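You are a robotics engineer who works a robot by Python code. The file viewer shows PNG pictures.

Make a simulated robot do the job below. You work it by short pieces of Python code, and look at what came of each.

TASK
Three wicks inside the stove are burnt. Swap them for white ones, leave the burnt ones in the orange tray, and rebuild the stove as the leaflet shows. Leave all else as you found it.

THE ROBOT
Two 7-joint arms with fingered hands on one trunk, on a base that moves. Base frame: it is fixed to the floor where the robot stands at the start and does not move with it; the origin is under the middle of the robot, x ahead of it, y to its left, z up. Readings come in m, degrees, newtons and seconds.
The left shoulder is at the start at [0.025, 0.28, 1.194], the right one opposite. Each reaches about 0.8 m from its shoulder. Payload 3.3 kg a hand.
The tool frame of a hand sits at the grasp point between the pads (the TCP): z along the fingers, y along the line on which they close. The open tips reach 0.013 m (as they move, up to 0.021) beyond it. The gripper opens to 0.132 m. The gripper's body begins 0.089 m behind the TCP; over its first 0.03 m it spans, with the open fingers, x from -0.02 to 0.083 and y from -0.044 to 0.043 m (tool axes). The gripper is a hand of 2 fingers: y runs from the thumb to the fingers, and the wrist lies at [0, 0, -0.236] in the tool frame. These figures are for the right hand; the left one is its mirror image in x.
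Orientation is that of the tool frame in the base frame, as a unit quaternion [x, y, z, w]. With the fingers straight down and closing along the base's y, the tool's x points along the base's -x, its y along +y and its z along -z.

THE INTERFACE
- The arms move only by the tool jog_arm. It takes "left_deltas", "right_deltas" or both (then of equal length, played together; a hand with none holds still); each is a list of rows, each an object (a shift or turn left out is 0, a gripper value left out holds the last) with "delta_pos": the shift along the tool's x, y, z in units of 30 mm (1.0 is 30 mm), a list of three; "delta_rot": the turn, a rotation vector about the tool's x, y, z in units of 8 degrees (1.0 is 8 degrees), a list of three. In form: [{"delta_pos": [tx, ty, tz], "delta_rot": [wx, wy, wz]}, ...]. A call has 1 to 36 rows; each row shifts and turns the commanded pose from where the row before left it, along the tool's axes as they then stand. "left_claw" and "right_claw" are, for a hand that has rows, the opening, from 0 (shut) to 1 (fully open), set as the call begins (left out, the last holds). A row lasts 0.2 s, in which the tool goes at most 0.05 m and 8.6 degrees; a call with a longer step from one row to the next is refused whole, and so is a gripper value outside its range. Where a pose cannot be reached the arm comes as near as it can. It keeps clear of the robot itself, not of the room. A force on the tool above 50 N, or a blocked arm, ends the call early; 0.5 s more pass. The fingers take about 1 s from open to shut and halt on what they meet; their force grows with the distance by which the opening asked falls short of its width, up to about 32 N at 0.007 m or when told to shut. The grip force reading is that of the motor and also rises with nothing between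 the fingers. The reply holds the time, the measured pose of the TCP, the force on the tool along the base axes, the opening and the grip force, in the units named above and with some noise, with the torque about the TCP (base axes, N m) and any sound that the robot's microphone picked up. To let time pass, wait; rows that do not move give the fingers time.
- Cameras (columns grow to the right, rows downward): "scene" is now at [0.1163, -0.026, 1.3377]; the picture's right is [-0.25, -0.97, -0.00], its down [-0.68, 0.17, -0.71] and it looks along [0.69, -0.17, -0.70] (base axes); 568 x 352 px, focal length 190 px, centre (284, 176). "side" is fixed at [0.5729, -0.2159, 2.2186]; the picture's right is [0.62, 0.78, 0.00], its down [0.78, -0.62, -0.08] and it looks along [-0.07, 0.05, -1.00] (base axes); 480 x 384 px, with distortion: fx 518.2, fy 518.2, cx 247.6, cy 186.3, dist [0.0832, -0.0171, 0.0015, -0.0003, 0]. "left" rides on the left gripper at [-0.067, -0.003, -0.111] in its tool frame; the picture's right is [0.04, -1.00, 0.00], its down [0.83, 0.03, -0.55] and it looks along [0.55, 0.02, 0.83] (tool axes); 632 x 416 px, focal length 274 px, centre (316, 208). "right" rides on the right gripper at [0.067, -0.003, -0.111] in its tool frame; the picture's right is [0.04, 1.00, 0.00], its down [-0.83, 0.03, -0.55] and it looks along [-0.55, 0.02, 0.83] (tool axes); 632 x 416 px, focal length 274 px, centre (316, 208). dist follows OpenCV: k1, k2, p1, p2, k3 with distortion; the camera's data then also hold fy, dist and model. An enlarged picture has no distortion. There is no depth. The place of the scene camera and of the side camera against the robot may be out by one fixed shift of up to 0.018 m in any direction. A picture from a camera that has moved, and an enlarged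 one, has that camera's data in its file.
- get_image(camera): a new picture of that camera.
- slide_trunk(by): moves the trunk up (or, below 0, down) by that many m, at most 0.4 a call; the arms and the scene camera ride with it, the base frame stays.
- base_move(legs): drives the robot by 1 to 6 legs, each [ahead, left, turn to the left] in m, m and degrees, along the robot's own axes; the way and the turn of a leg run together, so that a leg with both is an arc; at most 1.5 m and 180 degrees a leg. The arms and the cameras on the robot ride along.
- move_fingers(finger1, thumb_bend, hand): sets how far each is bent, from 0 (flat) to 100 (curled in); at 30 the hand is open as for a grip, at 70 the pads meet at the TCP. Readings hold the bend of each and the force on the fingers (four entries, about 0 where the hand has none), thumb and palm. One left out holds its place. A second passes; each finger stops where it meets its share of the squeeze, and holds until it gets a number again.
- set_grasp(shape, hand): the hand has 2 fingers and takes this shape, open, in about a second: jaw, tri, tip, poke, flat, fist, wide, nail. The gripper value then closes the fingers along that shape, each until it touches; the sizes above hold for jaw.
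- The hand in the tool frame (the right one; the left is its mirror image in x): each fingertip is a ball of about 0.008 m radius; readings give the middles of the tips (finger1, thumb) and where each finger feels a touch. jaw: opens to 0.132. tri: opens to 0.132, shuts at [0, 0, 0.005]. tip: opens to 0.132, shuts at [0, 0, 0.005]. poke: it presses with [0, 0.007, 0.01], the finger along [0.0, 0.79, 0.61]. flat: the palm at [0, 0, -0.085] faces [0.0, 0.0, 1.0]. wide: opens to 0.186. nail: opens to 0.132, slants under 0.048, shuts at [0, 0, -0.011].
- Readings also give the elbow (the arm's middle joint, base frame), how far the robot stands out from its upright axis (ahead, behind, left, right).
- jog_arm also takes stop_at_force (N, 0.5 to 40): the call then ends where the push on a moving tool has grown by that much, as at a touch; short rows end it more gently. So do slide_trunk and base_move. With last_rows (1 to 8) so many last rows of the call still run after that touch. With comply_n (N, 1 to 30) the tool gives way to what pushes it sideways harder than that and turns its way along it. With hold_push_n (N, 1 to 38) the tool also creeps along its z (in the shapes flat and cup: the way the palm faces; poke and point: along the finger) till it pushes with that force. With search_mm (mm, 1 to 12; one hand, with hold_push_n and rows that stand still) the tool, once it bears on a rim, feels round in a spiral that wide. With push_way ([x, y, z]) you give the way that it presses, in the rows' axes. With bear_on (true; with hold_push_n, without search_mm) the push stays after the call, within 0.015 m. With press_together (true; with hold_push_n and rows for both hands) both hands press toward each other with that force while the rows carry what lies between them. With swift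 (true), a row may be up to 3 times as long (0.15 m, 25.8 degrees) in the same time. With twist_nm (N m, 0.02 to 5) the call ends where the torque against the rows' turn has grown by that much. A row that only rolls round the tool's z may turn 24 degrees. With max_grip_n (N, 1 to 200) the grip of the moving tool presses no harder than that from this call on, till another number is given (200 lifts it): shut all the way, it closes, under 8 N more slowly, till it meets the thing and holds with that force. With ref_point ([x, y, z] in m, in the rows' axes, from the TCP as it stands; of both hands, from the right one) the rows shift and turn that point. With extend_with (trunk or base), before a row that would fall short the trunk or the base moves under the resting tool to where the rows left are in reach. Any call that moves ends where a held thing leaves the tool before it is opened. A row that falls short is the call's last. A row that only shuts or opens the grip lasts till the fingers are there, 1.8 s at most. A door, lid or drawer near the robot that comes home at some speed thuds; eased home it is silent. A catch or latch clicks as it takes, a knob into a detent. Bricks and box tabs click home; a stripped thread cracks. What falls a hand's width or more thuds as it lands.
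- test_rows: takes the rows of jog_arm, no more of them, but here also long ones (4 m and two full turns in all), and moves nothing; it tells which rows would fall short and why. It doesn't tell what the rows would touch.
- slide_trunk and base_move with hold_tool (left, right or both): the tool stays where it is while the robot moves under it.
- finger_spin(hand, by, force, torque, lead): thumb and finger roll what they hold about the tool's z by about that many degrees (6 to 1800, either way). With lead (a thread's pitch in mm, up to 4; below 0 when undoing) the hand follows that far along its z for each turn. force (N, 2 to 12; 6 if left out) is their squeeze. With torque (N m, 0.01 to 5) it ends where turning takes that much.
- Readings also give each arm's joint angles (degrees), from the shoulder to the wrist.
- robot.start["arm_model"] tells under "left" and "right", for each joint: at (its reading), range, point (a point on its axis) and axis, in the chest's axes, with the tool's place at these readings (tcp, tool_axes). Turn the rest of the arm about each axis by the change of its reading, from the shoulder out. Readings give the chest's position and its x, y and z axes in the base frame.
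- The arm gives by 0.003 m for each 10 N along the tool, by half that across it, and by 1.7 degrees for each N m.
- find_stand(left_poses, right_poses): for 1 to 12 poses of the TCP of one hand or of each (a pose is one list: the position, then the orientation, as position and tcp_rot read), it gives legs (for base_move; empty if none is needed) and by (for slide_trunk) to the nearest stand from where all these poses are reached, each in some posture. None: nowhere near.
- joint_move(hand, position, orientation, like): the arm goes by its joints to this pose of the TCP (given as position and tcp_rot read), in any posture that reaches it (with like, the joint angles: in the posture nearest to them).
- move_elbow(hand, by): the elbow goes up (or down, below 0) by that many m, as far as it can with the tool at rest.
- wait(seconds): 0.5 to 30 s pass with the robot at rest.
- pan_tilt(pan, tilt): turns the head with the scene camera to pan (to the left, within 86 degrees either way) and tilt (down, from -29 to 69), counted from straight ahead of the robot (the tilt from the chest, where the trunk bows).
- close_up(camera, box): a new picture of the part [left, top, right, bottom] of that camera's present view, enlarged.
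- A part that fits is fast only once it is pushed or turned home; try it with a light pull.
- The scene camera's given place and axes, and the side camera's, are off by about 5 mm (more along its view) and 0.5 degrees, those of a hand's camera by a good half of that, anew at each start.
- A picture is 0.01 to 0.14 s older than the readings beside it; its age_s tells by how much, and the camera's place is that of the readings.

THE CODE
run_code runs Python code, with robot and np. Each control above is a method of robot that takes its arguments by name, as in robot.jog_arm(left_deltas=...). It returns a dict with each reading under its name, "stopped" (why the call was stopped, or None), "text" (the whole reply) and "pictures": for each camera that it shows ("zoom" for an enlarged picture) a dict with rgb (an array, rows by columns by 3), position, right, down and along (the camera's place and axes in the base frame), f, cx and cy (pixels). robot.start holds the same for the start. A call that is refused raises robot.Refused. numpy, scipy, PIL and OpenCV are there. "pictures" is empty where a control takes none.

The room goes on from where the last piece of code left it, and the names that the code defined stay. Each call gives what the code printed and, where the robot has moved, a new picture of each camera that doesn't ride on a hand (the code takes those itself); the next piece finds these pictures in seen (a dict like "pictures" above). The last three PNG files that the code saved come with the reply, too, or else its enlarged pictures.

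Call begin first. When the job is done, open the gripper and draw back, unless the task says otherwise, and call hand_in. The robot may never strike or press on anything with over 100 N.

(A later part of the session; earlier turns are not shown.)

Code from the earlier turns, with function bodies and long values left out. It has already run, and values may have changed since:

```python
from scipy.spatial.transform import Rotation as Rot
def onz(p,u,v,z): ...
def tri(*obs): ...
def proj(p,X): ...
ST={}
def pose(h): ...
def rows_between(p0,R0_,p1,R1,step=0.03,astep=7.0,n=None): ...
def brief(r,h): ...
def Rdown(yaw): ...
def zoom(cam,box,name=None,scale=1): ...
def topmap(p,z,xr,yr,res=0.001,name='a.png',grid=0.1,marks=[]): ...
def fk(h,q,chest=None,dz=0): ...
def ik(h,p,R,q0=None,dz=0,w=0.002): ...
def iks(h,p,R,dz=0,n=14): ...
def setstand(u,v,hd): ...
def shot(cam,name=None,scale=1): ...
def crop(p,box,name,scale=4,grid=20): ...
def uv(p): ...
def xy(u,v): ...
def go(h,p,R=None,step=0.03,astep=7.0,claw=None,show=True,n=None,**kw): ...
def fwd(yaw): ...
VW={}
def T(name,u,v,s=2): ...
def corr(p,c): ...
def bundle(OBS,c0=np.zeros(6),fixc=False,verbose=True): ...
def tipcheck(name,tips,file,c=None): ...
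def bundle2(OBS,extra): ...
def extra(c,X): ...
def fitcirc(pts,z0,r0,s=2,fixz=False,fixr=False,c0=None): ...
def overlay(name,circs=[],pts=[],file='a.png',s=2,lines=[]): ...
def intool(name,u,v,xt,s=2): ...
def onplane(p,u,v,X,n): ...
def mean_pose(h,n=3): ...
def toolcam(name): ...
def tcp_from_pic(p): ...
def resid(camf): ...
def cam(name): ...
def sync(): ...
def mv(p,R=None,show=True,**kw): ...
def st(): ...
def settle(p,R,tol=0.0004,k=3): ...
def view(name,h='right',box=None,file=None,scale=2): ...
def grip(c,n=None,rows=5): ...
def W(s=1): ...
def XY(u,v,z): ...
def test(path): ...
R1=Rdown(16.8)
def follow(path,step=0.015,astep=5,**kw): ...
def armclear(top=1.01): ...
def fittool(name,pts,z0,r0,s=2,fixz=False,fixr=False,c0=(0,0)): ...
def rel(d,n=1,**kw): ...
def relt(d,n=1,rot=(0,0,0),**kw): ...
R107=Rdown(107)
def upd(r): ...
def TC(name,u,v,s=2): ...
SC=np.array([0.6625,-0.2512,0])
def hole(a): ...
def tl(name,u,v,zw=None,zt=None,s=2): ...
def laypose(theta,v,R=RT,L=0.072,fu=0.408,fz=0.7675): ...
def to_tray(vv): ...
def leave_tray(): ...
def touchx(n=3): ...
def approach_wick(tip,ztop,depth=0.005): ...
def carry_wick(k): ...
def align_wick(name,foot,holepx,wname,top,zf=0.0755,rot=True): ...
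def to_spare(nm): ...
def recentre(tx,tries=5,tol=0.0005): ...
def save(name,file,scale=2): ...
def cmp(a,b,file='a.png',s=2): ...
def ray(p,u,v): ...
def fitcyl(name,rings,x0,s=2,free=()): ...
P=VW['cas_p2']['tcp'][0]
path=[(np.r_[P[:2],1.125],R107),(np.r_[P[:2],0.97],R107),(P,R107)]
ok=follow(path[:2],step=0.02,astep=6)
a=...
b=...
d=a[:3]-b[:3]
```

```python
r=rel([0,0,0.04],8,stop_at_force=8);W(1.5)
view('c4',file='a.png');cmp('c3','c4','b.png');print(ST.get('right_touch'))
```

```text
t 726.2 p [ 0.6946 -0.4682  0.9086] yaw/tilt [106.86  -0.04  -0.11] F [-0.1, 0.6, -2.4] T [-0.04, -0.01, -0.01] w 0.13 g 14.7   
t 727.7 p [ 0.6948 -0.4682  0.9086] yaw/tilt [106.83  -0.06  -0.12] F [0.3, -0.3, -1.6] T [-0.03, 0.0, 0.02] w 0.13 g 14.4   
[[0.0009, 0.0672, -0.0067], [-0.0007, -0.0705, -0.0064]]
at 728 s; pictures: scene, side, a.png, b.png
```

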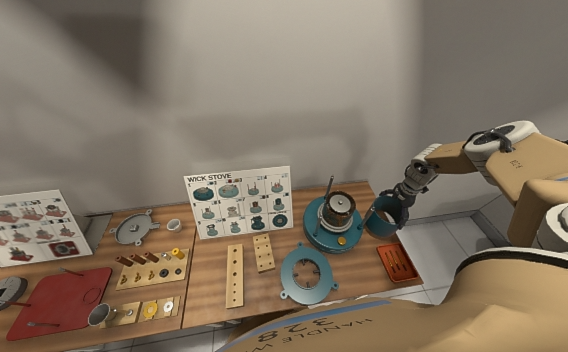

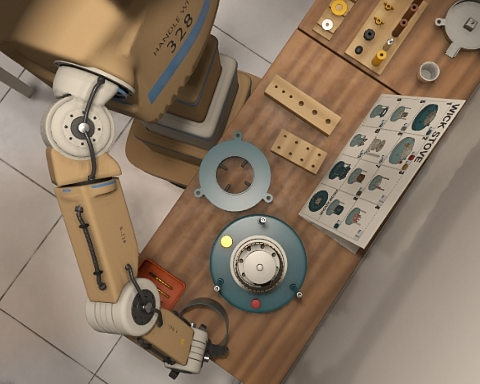

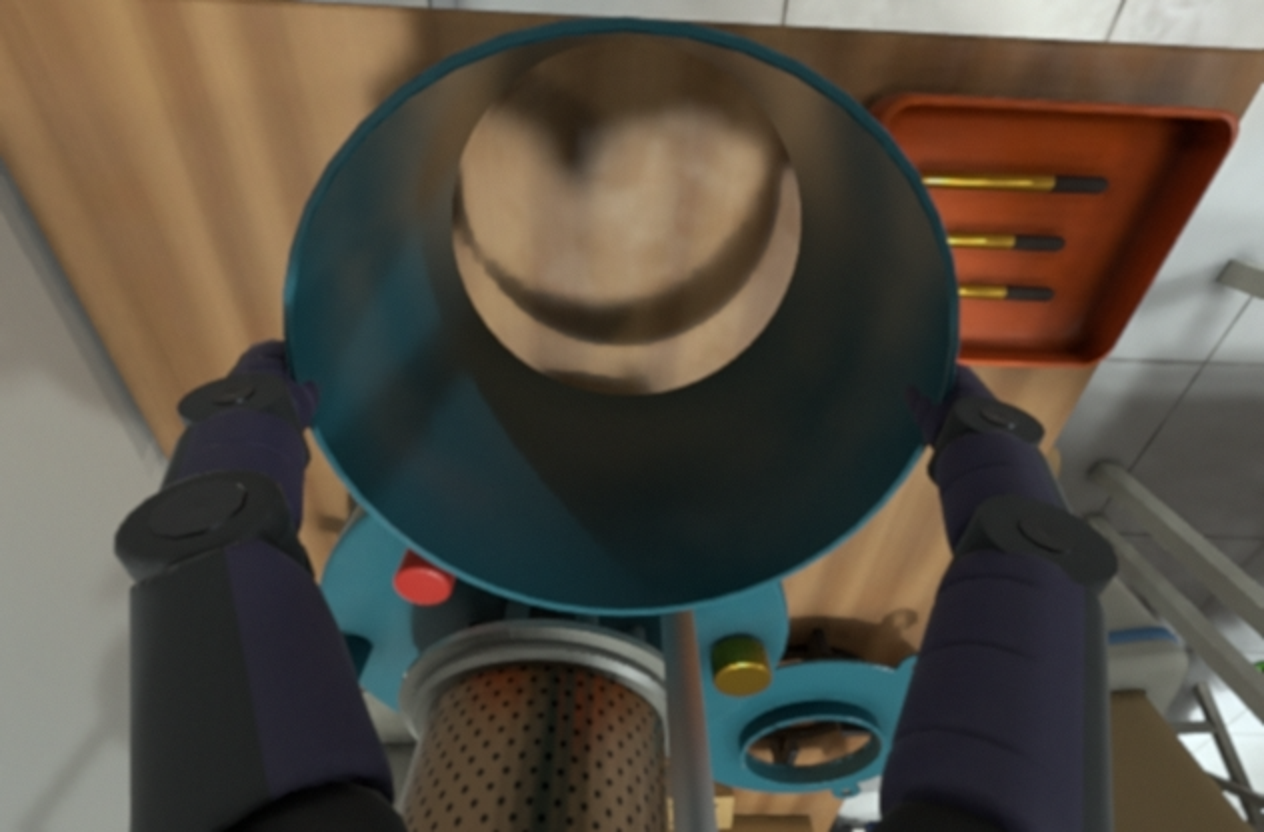

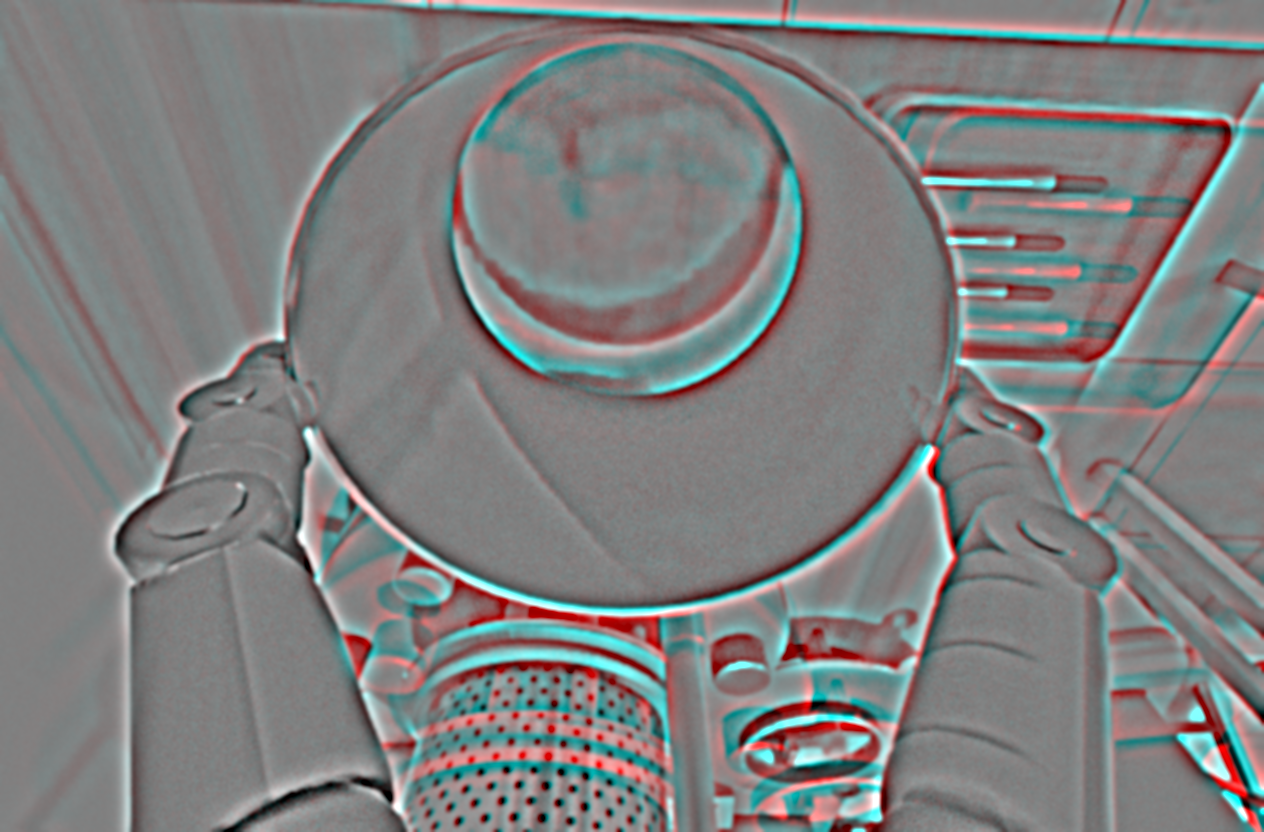

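```python
t,R=sync();H=VW['cas_l2']['tcp'][0]
path=[(np.r_[t[:2],1.132],R107),(np.r_[H[:2],1.1304],R1)]
test(path)
ok=follow(path,step=0.015,astep=5);W(0.5)
view('c5',file='a.png');cmp('cas_l2','c5','b.png');print(ST.get('right_touch'))
```

```text
16 every row is in reach
right fingertips at the last pose, as now bent (base frame): [[0.641, -0.182, 1.127], [0.685, -0.327, 1.129]]
t 731.3 p [ 0.6953 -0.469   1.1333] yaw/tilt [107.31  -0.03   0.22] F [0.2, 0.7, -1.6] T [0.02, 0.02, 0.0] w 0.1301 g 15.3   
t 735.7 p [ 0.6631 -0.2518  1.1299] yaw/tilt [16.73 -0.05 -0.03] F [0.1, 1.2, -1.6] T [-0.03, 0.03, -0.02] w 0.1305 g 14.7   
t 736.2 p [ 0.6629 -0.2519  1.1296] yaw/tilt [16.82 -0.07 -0.  ] F [0.4, 0.8, -2.7] T [0.04, -0.01, 0.0] w 0.1304 g 14.9   
[[-0.0003, 0.0646, -0.0038], [-0.001, -0.0735, 0.0021]]
at 736 s; pictures: scene, side, a.png, b.png
```

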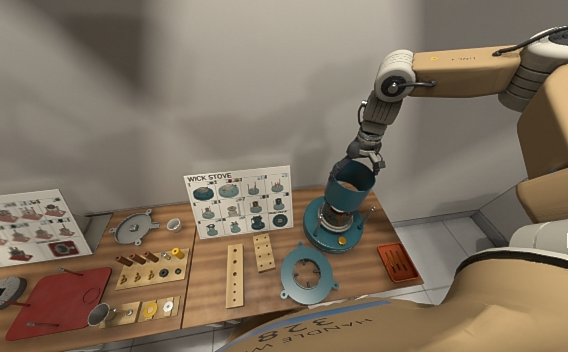

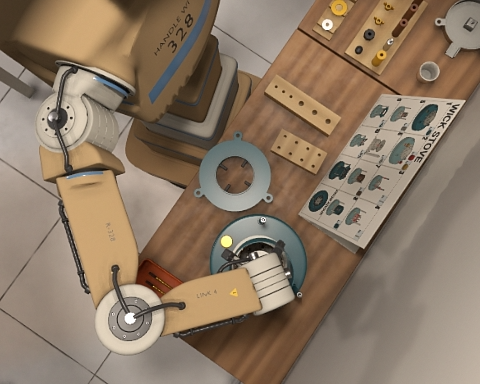

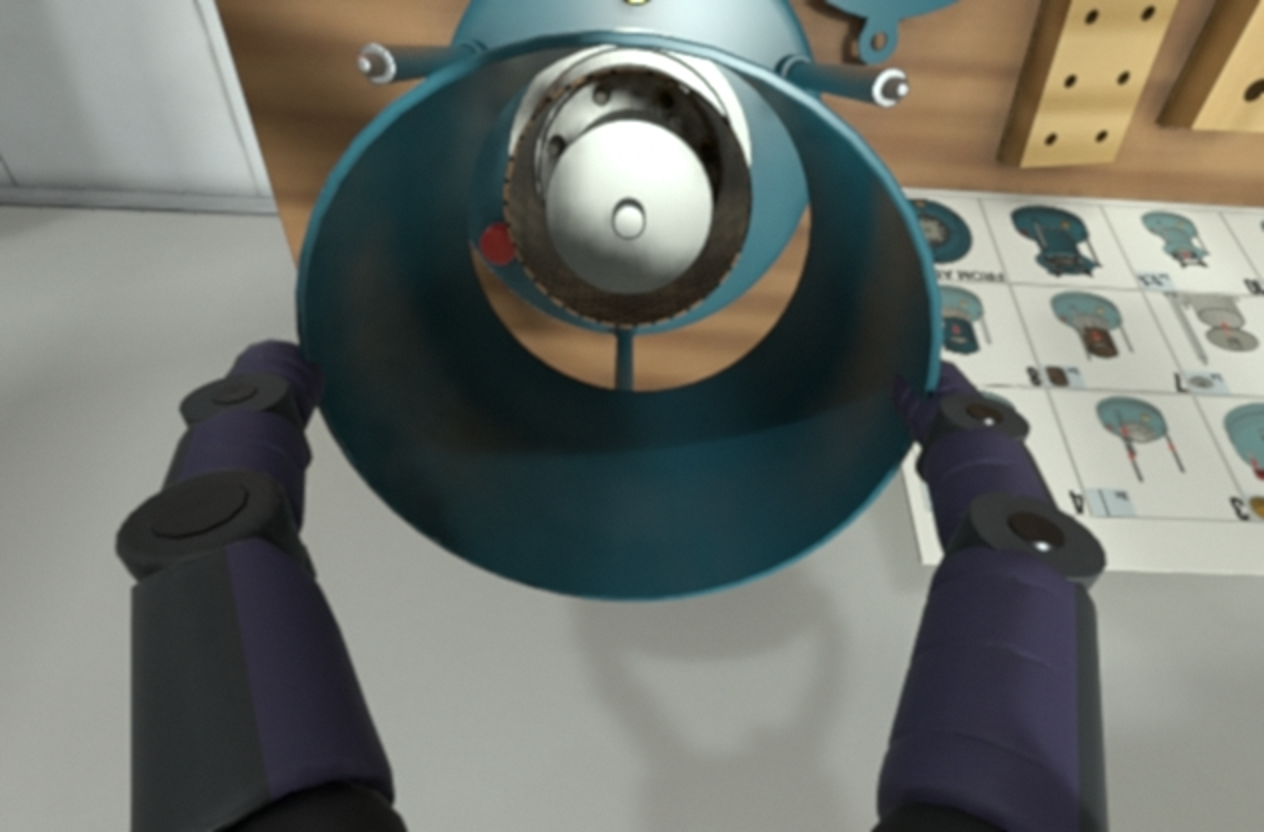

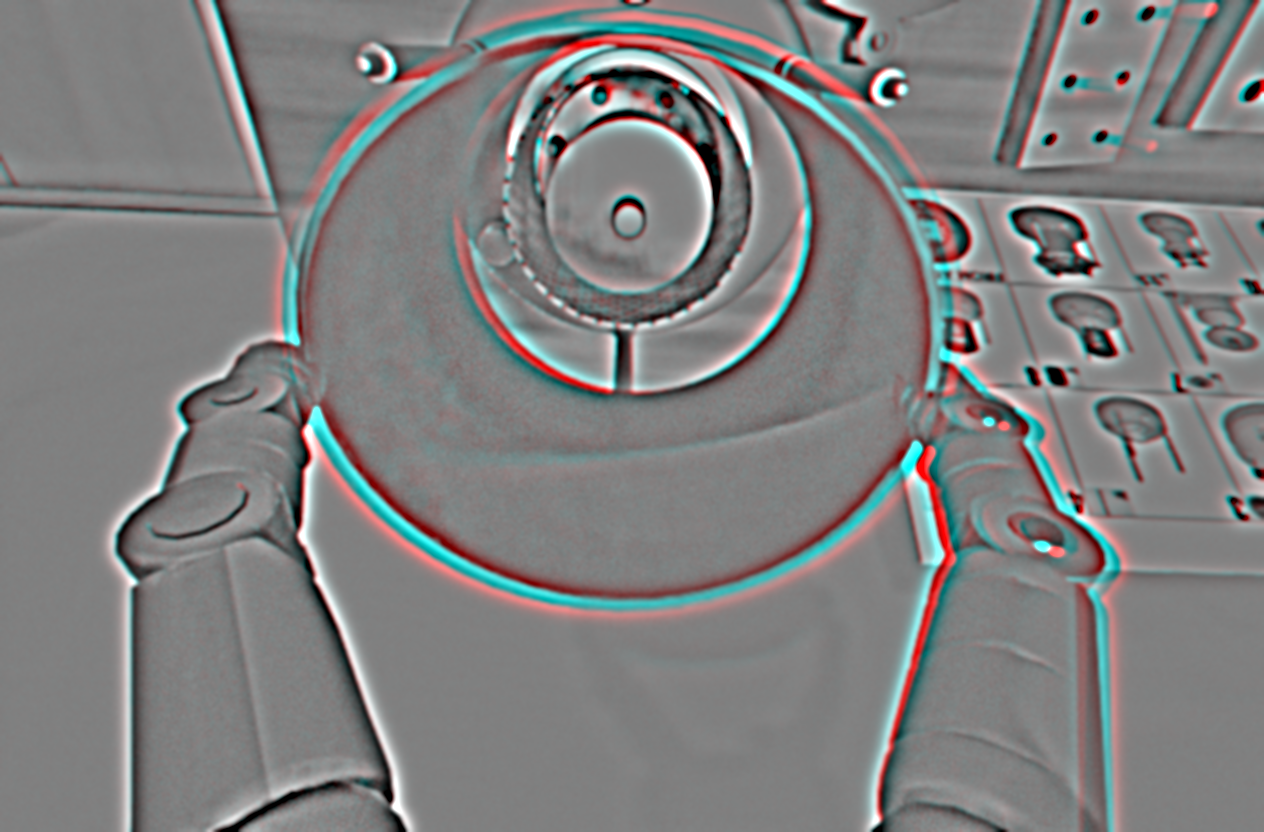

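```python
top=[(297,300),(318,200),(385,108),(490,48),(620,30),(745,52),(850,120),(920,210),(942,320),(910,445),(830,535),(630,601),(440,550),(335,440)]
bot=[(470,225),(490,305),(545,368),(640,392),(730,368),(790,298),(811,215),(795,140),(745,78),(490,135)]
c,n=fitcyl('c5',[(top,0.0686,0),(bot,0.067,0.1175)],[0,0,0.0],free=(1,))
t,R=VW['c5']['tcp'];dn=R.inv().apply([0,0,-1])
s=fittool('c5',[(503,200),(520,130),(570,80),(630,66),(695,85),(738,138),(751,200),(725,278),(630,327),(535,280)],t[2]-0.9695,0.0578,fixr=True)
rv=np.cross(n,dn);rv=np.clip(rv,-0.07,0.07);cn=Rot.from_rotvec(rv).apply(c)
d=s[:3]-cn;d-=dn*(d@dn);d=np.clip(d,-0.004,0.004);print('rv',np.degrees(rv),'d',d)
Rq=Rot.from_rotvec(rv);rows=[]
for i in range(3):
    Ri=Rot.from_rotvec(rv*i/3);rows.append({'delta_pos':(Ri.inv().apply(d/3+dn*0.008)/0.03).tolist(),'delta_rot':(np.degrees(rv)/3/8).tolist()})
for z in (0.02,0.025,0.025,0.018,0.01): rows.append({'delta_pos':(Rq.inv().apply(dn*z)/0.03).tolist()})
r=upd(robot.jog_arm(right_deltas=rows));view('c6',file='a.png');sync();st();print(ST.get('right_touch'))
if not r['stopped'] and 'right_touch' in ST:
    r=rel([0,0,-0.027],10,stop_at_force=3);print(ST.get('right_touch'))
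view('c7',file='b.png');zoom('scene',[300,175,375,245],'c.png',2)
```

```text
c5 c [-0.0013 -0.0034 -0.0014] tilt deg [-0.1337  3.1427] ends [array([-0.0016,  0.003 ,  0.1159])] r [0.0682] rms 0.72
tool c [ 0.0015 -0.0006  0.1616] r 0.0578 rms mm 0.40 world [ 0.6618 -0.2528  0.9681]
rv [ 3.136   0.2072 -0.0041] d [ 0.0026  0.0027 -0.    ]
!! stopped in row 6 (right hand): the held thing left the tool; the commanded pose is now the measured one
t 737.8 p [ 0.6601 -0.2492  1.084 ] yaw/tilt [16.8   0.35 -3.15] F [0.0, -0.3, -0.3] T [0.01, 0.0, 0.01] w 0.0936 g 0.1 STOP stopped in row 6 (right hand): the held thing left the tool; the commanded pose is now the measured one  
None
at 740 s; pictures: scene, side, a.png, b.png, c.png
```

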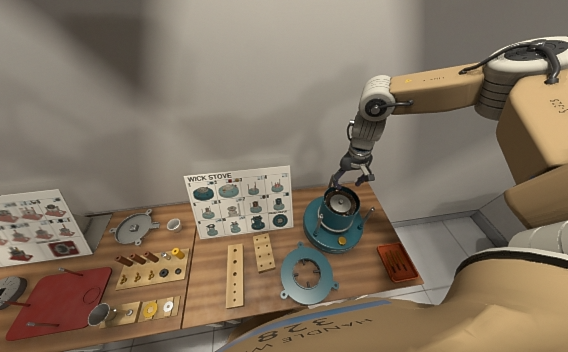

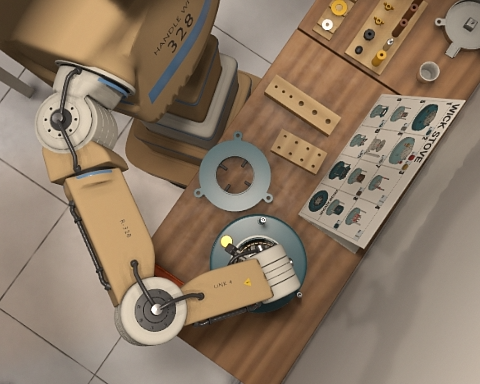

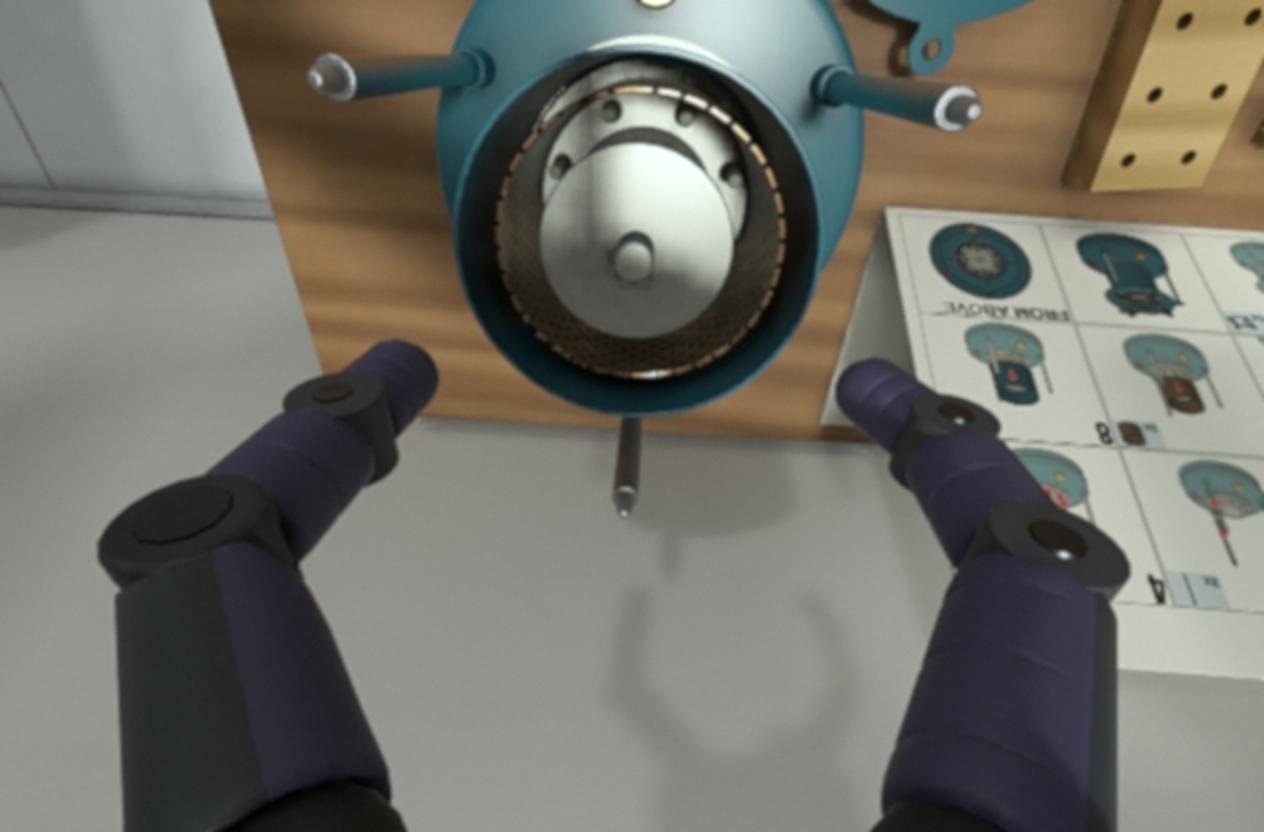

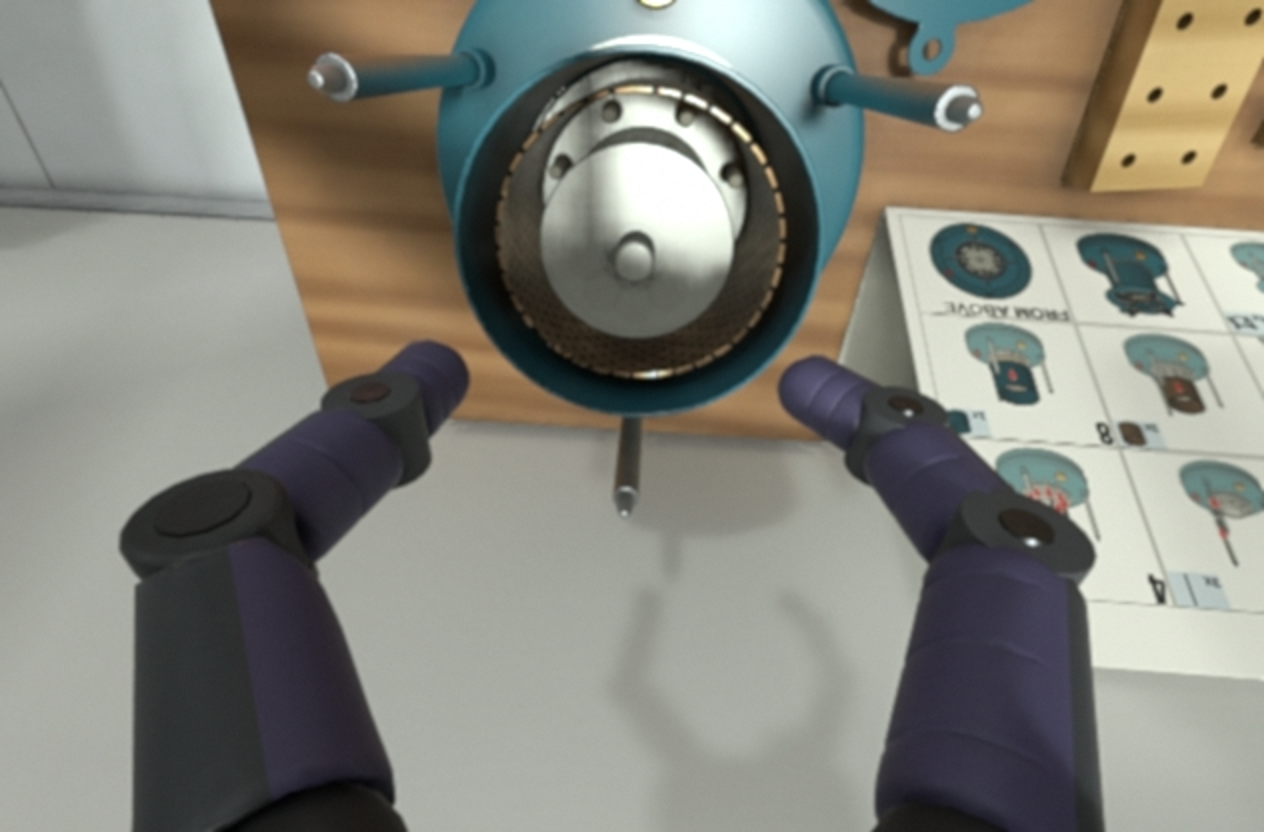

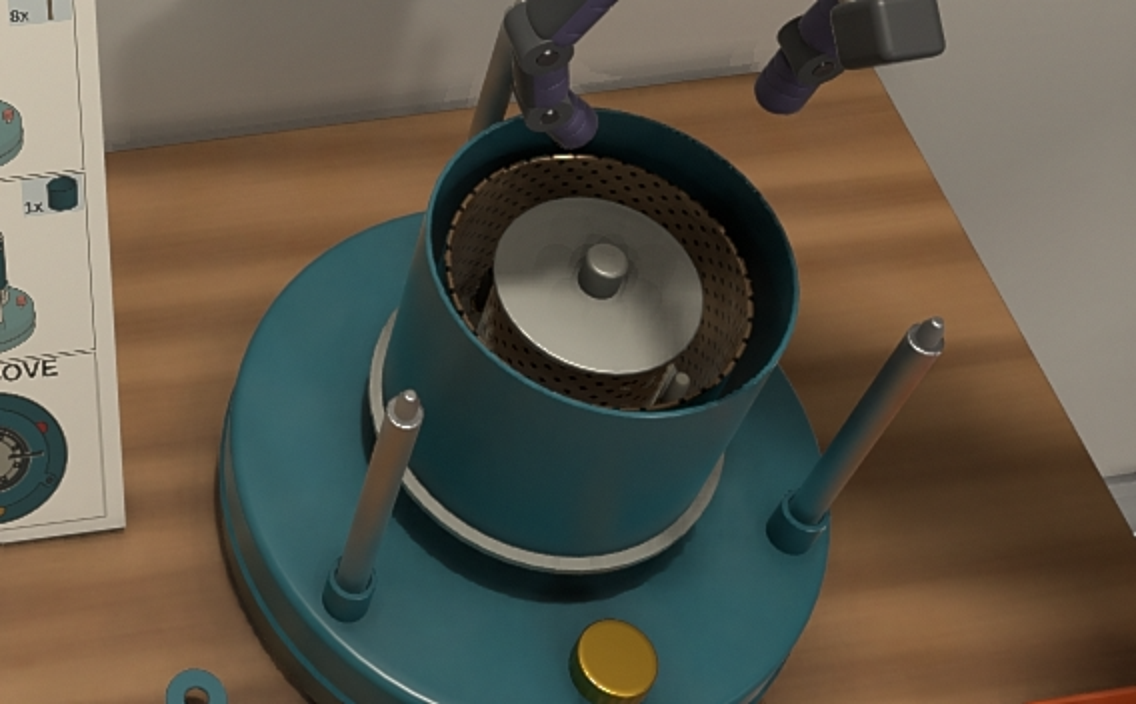

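```python
print(r['text'][:1500])
grip(0.93,None,5)
mv(VW['ca2']['tcp'][0]+[0,0,0.02],VW['ca2']['tcp'][1],step=0.015)
mv(VW['ca2']['tcp'][0],VW['ca2']['tcp'][1],step=0.008,stop_at_force=3);W(0.5)
view('c8',file='a.png');cmp('ca2','c8','b.png');save('ca2','c.png')
```

```text
clock: 737.8
left_position: [0.2063, 0.2763, 1.4527]
left_tcp_rot: [-0.28, 0.96, 0.0, -0.001]
left_force: [-0.1, 0.3, -0.4]
left_ft_torque: [0.01, -0.02, 0.0]
left_gripper_width: 0.1319
left_grasp_force: 0.1
left_shape: jaw
left_bend: [30.0, 30.0]
left_finger forces: [0.0, 0.0, 0.1, 0.1, 0.0, 0.1]
left_fingertips: [[0.0005, 0.0734, 0.0055], [-0.0001, -0.0748, 0.0055]]
left_joint angles: [167.9, 30.2, -125.1, 111.4, -84.2, 62.7, -117.4]
left_elbow: [-0.0148, 0.2921, 1.7069]
right_position: [0.6596, -0.2486, 1.0846]
right_tcp_rot: [-0.146, 0.989, -0.026, 0.003]
right_force: [0.0, -0.3, -0.3]
right_ft_torque: [0.01, 0.0, 0.01]
right_gripper_width: 0.0936
right_grasp_force: 0.1
right_shape: wide
right_bend: [41.0, 41.0]
right_finger forces: [0.1, 0.1, 0.0, 0.1, 0.0, 0.1]
right_fingertips: [[-0.0003, 0.056, 0.0057], [-0.0007, -0.0592, 0.0047]]
right_joint angles: [99.6, 53.1, -120.8, 97.6, -69.0, 1.2, 59.3]
right_elbow: [0.5761, -0.4071, 1.4706]
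right joints allow a turn about the tool's z of: [110.0, -230.0]
trunk travel left (down, up): [-0.734, 0.027]
robot x, y, heading: [0.1244, -0.1011, 32.7]
stands out: [0.422, 0.301, 0.476, 0.573]
chest position: [0.1311, -0.0969, 1.4515]
chest axes: [[0.8421, 0.5394, -0.0025], [-0.5394, 0.8421, 0.0006], [0.0025, 0.0009, 1.0]]
head pan, tilt: [-25.0, 50.0]
stopped in row 6 (right hand): the held thing left the tool; the commanded pose is now the measured one
t 743.5 p [ 0.6601 -0.2493  1.0839] yaw/tilt [16.81  0.35 -3.16] F [-0.1, -0.3, 0.4] T [0.02, -0.02, 0.0] w 0.1726 g 0.0   
[[-0.0004, 0.0954, -0.0072], [-0.0002, -0.095, -0.0088]] [0.1, 0.0, 0.0, 0.0, 0.1, 0.1]
t 744.5 p [ 0.6634 -0.2515  1.0489] yaw/tilt [16.9  -0.23  0.27] F [-0.4, -0.2, 0.3] T [-0.01, -0.01, 0.01] w 0.1727 g 0.1   
t 745.8 p [ 0.6629 -0.2488  1.0277] yaw/tilt [16.86  0.03  0.3 ] F [-0.6, -0.6, 0.4] T [0.0, 0.0, 0.02] w 0.1727 g 0.0   
t 746.3 p [ 0.6629 -0.2496  1.0284] yaw/tilt [16.79  0.04  0.31] F [0.6, -1.0, 0.3] T [-0.01, -0.02, 0.03] w 0.1727 g 0.0
at 746 s; pictures: scene, side, a.png, b.png, c.png
```

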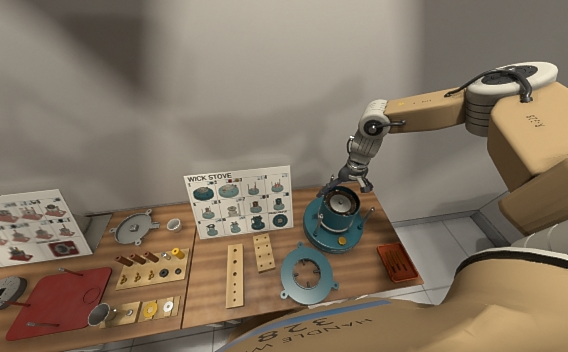

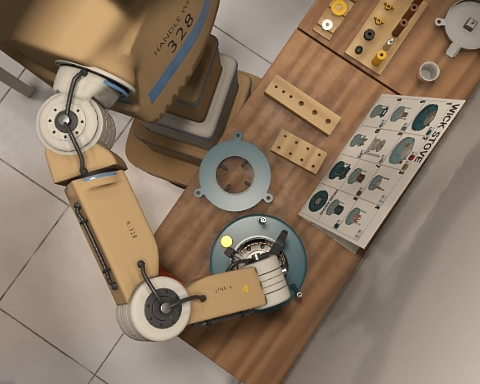

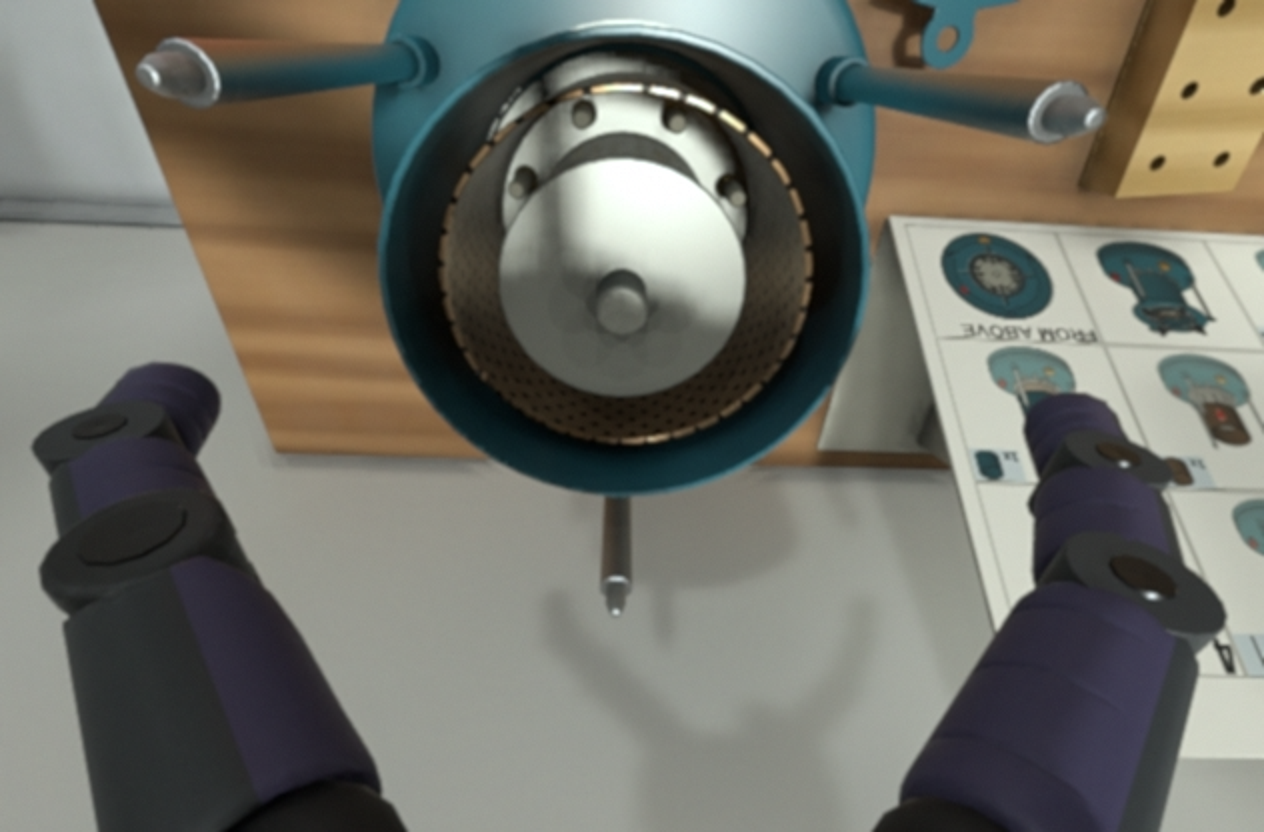

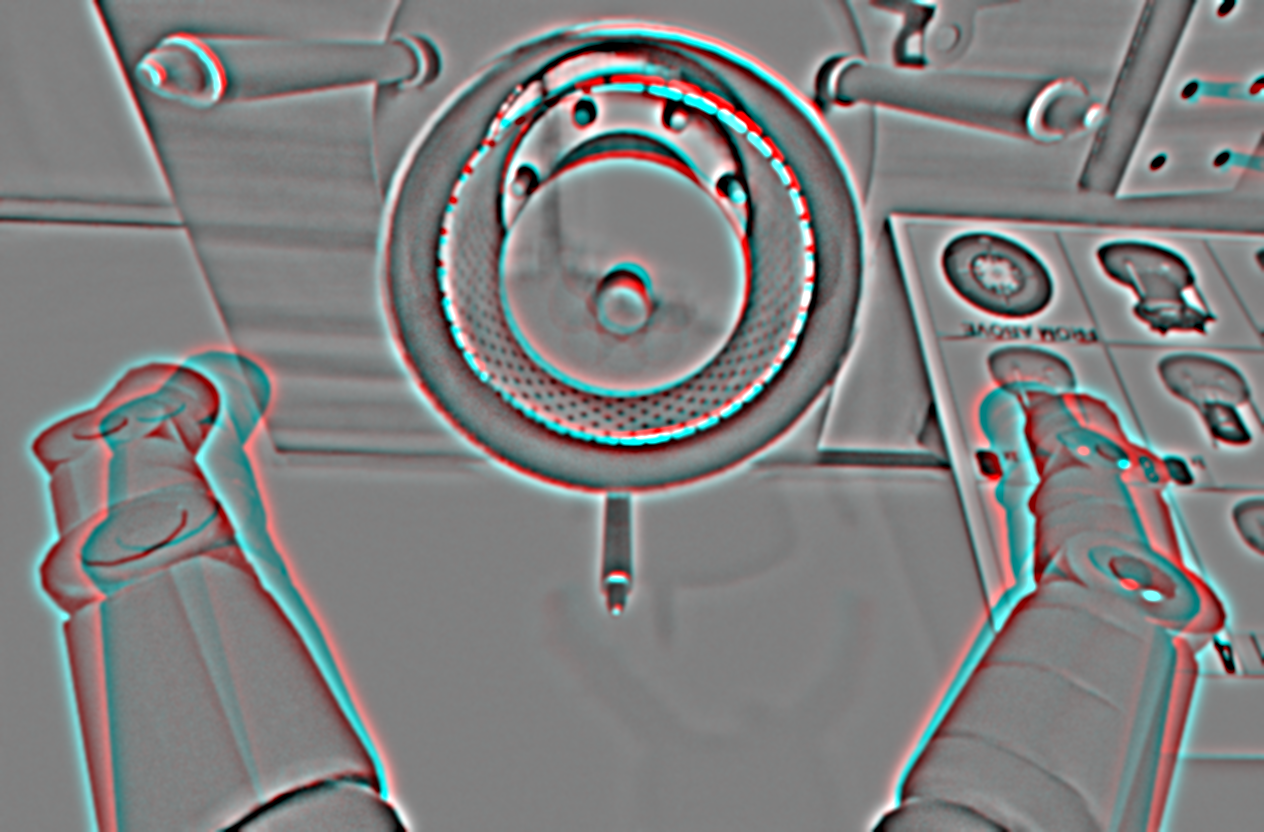

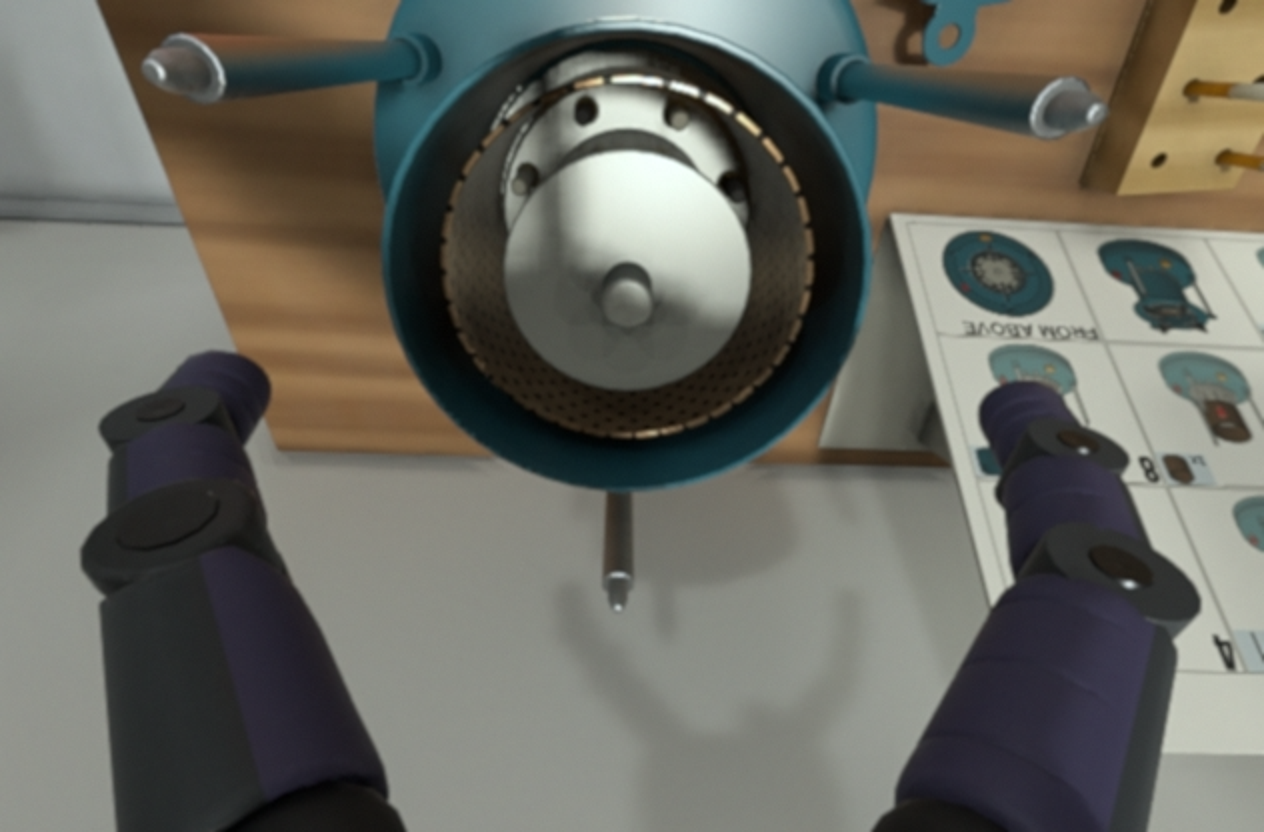

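```python
save('plate_g','a.png');save('plate_l','b.png');save('plate_p','c.png')
for k in ('pl1','plate_g','plate_l','plate_p','plate_p2'): print(k,{a:b for a,b in VW[k].items() if a not in('rgb','tcp','position','right','down','along')})
```

```text
pl1 {'f': 414.3, 'cx': 316.0, 'cy': 254.1, 'age_s': 0.025, 'hand': 'right'}
plate_g {'f': 273.9, 'cx': 316.0, 'cy': 208.0, 'age_s': 0.033, 'hand': 'right'}
plate_l {'f': 273.9, 'cx': 316.0, 'cy': 208.0, 'age_s': 0.026, 'hand': 'right'}
plate_p {'f': 273.9, 'cx': 316.0, 'cy': 208.0, 'age_s': 0.026, 'hand': 'right'}
plate_p2 {'f': 273.9, 'cx': 316.0, 'cy': 208.0, 'age_s': 0.023, 'hand': 'right'}
at 746 s; pictures: a.png, b.png, c.png
```

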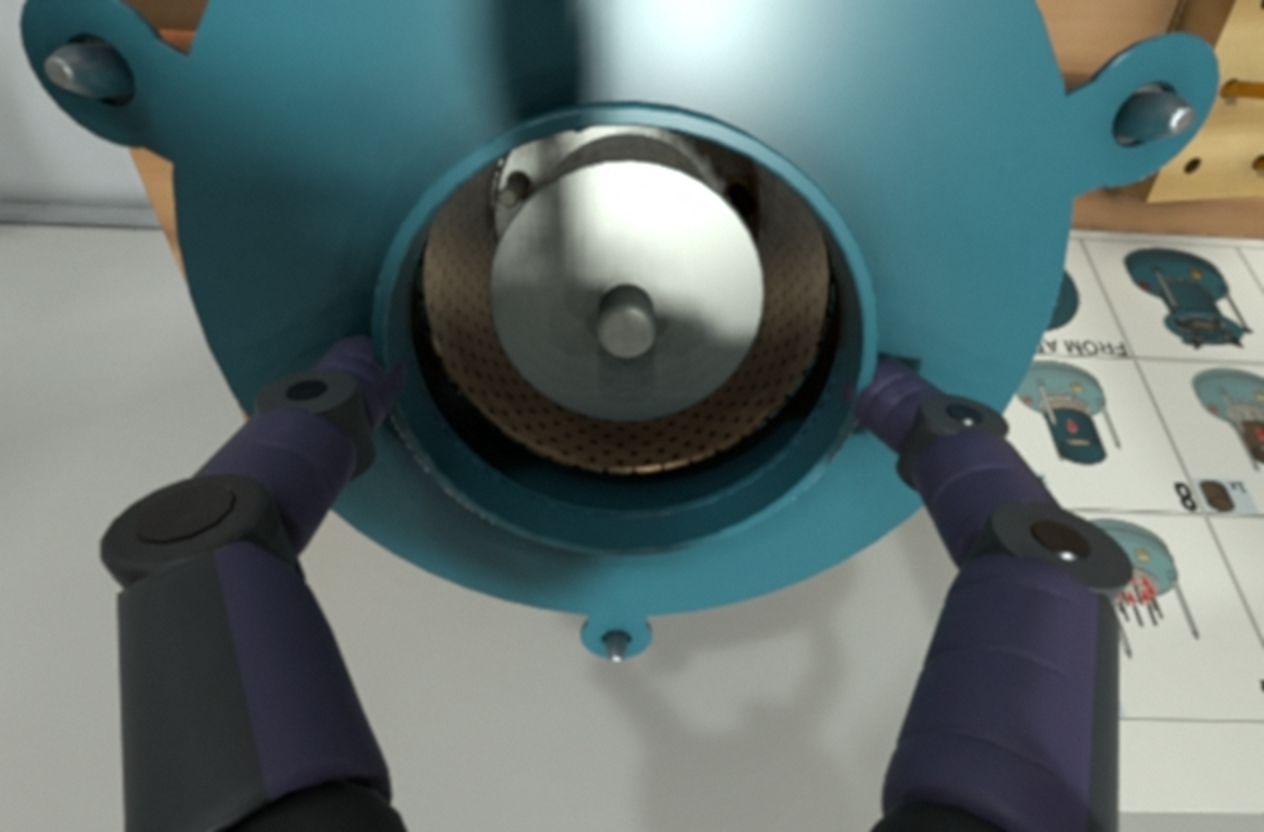

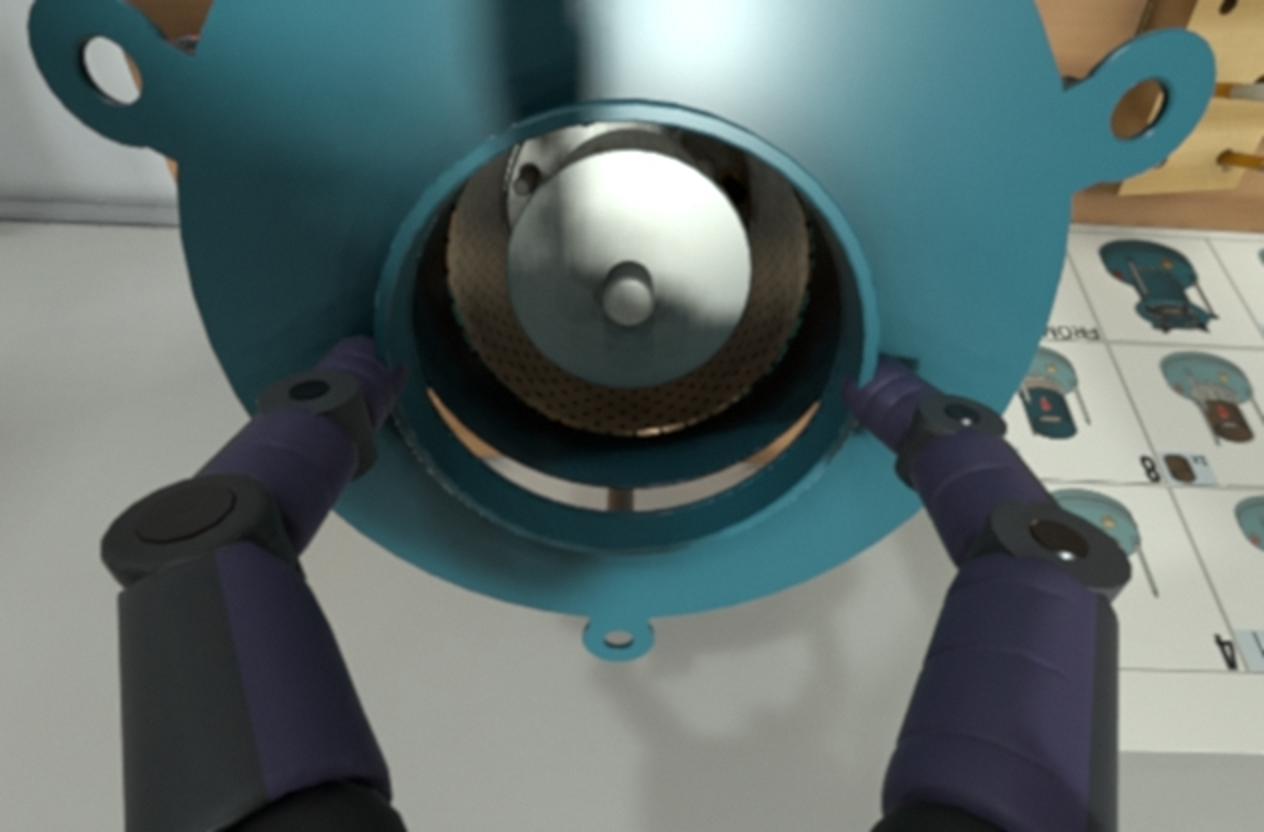

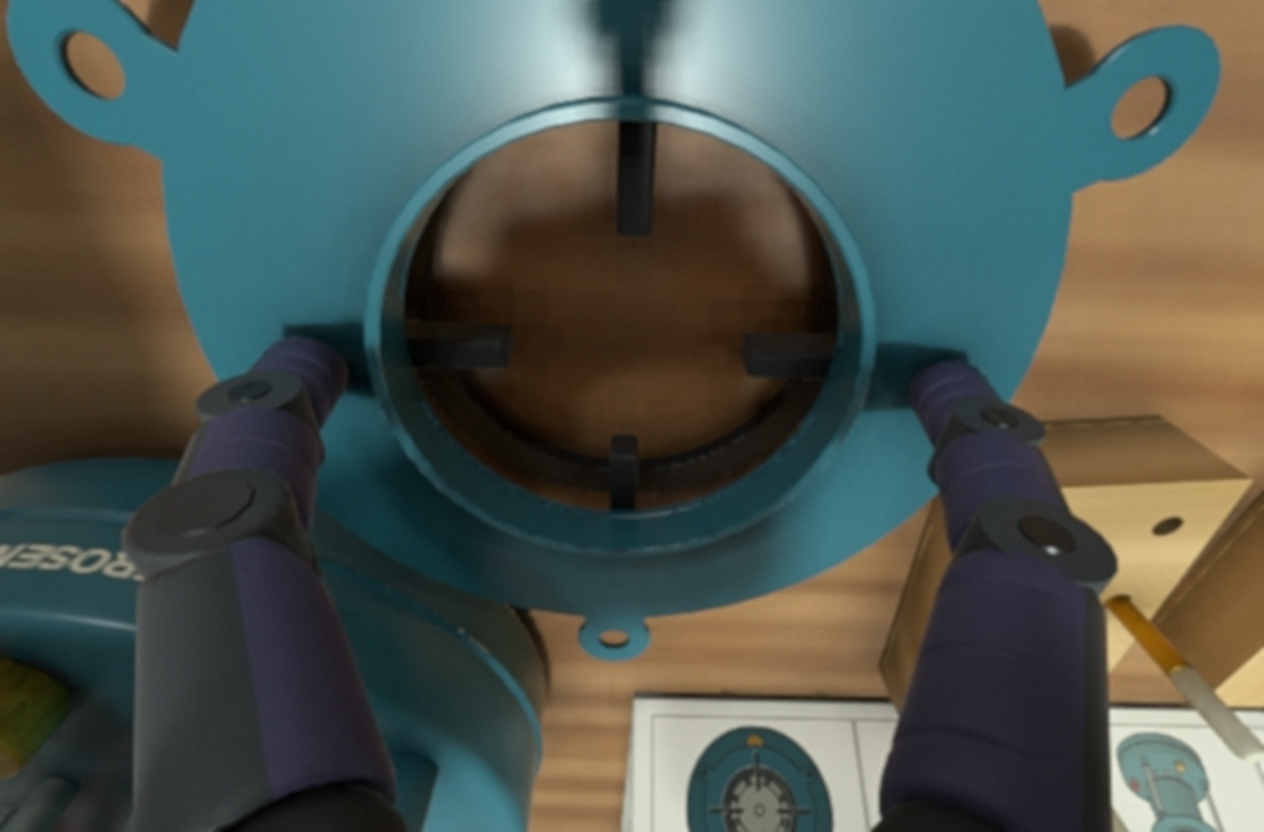

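```python
mv(np.r_[SC[:2],1.12],R1,step=0.02)
upd(robot.set_grasp(shape='jaw',hand='right'));grip(1.0,20,2)
mv(XY(0.50,-0.25,1.19),R1,step=0.025)
upd(robot.slide_trunk(by=-0.135));sync();st();print(ST['chest position'])
P=VW['plate_p2']['tcp'][0]
path=[(XY(0.445,-0.205,1.05),R1),(XY(0.435,-0.21,0.93),R1),(XY(0.382,-0.265,0.88),R1),(P,R1)]
test(path)
ok=follow(path,step=0.02);W(0.5);armclear()
view('p0',file='a.png');cmp('plate_p2','p0','b.png')
```

```text
t 747.7 p [ 0.6623 -0.2523  1.1207] yaw/tilt [16.81 -0.17 -0.02] F [0.1, -0.7, -0.9] T [0.0, 0.0, 0.01] w 0.1727 g 0.1   
t 749.0 p [ 0.6623 -0.2525  1.1203] yaw/tilt [16.84 -0.08 -0.07] F [-0.5, 0.9, 0.0] T [0.01, -0.02, 0.01] w 0.1321 g 0.0   
[[0.0, 0.0747, 0.0056], [0.0003, -0.0751, 0.0049]] [0.1, 0.0, 0.1, 0.0, 0.0, 0.1]
t 751.9 p [ 0.5514 -0.0954  1.1899] yaw/tilt [16.77 -0.13 -0.22] F [-0.6, 0.0, -0.3] T [-0.01, -0.02, -0.05] w 0.1321 g 0.0   
t 754.1 p [ 0.5506 -0.0963  1.0565] yaw/tilt [16.75  0.07 -0.03] F [-0.7, 0.0, 0.8] T [0.0, 0.02, -0.01] w 0.1321 g 0.1   
[0.131, -0.0963, 1.3196]
9 every row is in reach
right fingertips at the last pose, as now bent (base frame): [[0.418, -0.077, 0.854], [0.461, -0.219, 0.853]]
t 755.4 p [ 0.4844 -0.0689  1.0475] yaw/tilt [16.79  0.07 -0.06] F [0.7, 0.2, -1.2] T [0.05, 0.03, -0.01] w 0.1321 g 0.2   
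t 757.0 p [ 0.4774 -0.0751  0.931 ] yaw/tilt [16.82  0.12 -0.09] F [0.5, 0.1, -1.2] T [0.0, -0.03, 0.0] w 0.1321 g 0.0   
t 758.4 p [ 0.4424 -0.1438  0.8791] yaw/tilt [16.74 -0.08  0.38] F [0.0, 0.1, -0.5] T [0.02, 0.02, 0.0] w 0.1321 g 0.1   
t 758.9 p [ 0.4402 -0.1475  0.8624] yaw/tilt [16.73 -0.21 -0.21] F [0.2, -0.4, 0.3] T [0.01, 0.01, -0.03] w 0.1321 g 0.0   
t 759.4 p [ 0.4403 -0.1475  0.8627] yaw/tilt [16.73 -0.25 -0.17] F [0.2, 0.7, 0.4] T [0.0, 0.0, 0.01] w 0.1321 g 0.0   
q [83.7, 22.8, -126.9, 122.8, -58.6, -25.9, 110.7] elbow [0.5747, -0.2528, 1.2694] axis distance to stove: forearm, wrist [np.float64(0.153), np.float64(0.125)]
at 759 s; pictures: scene, side, a.png, b.png
```

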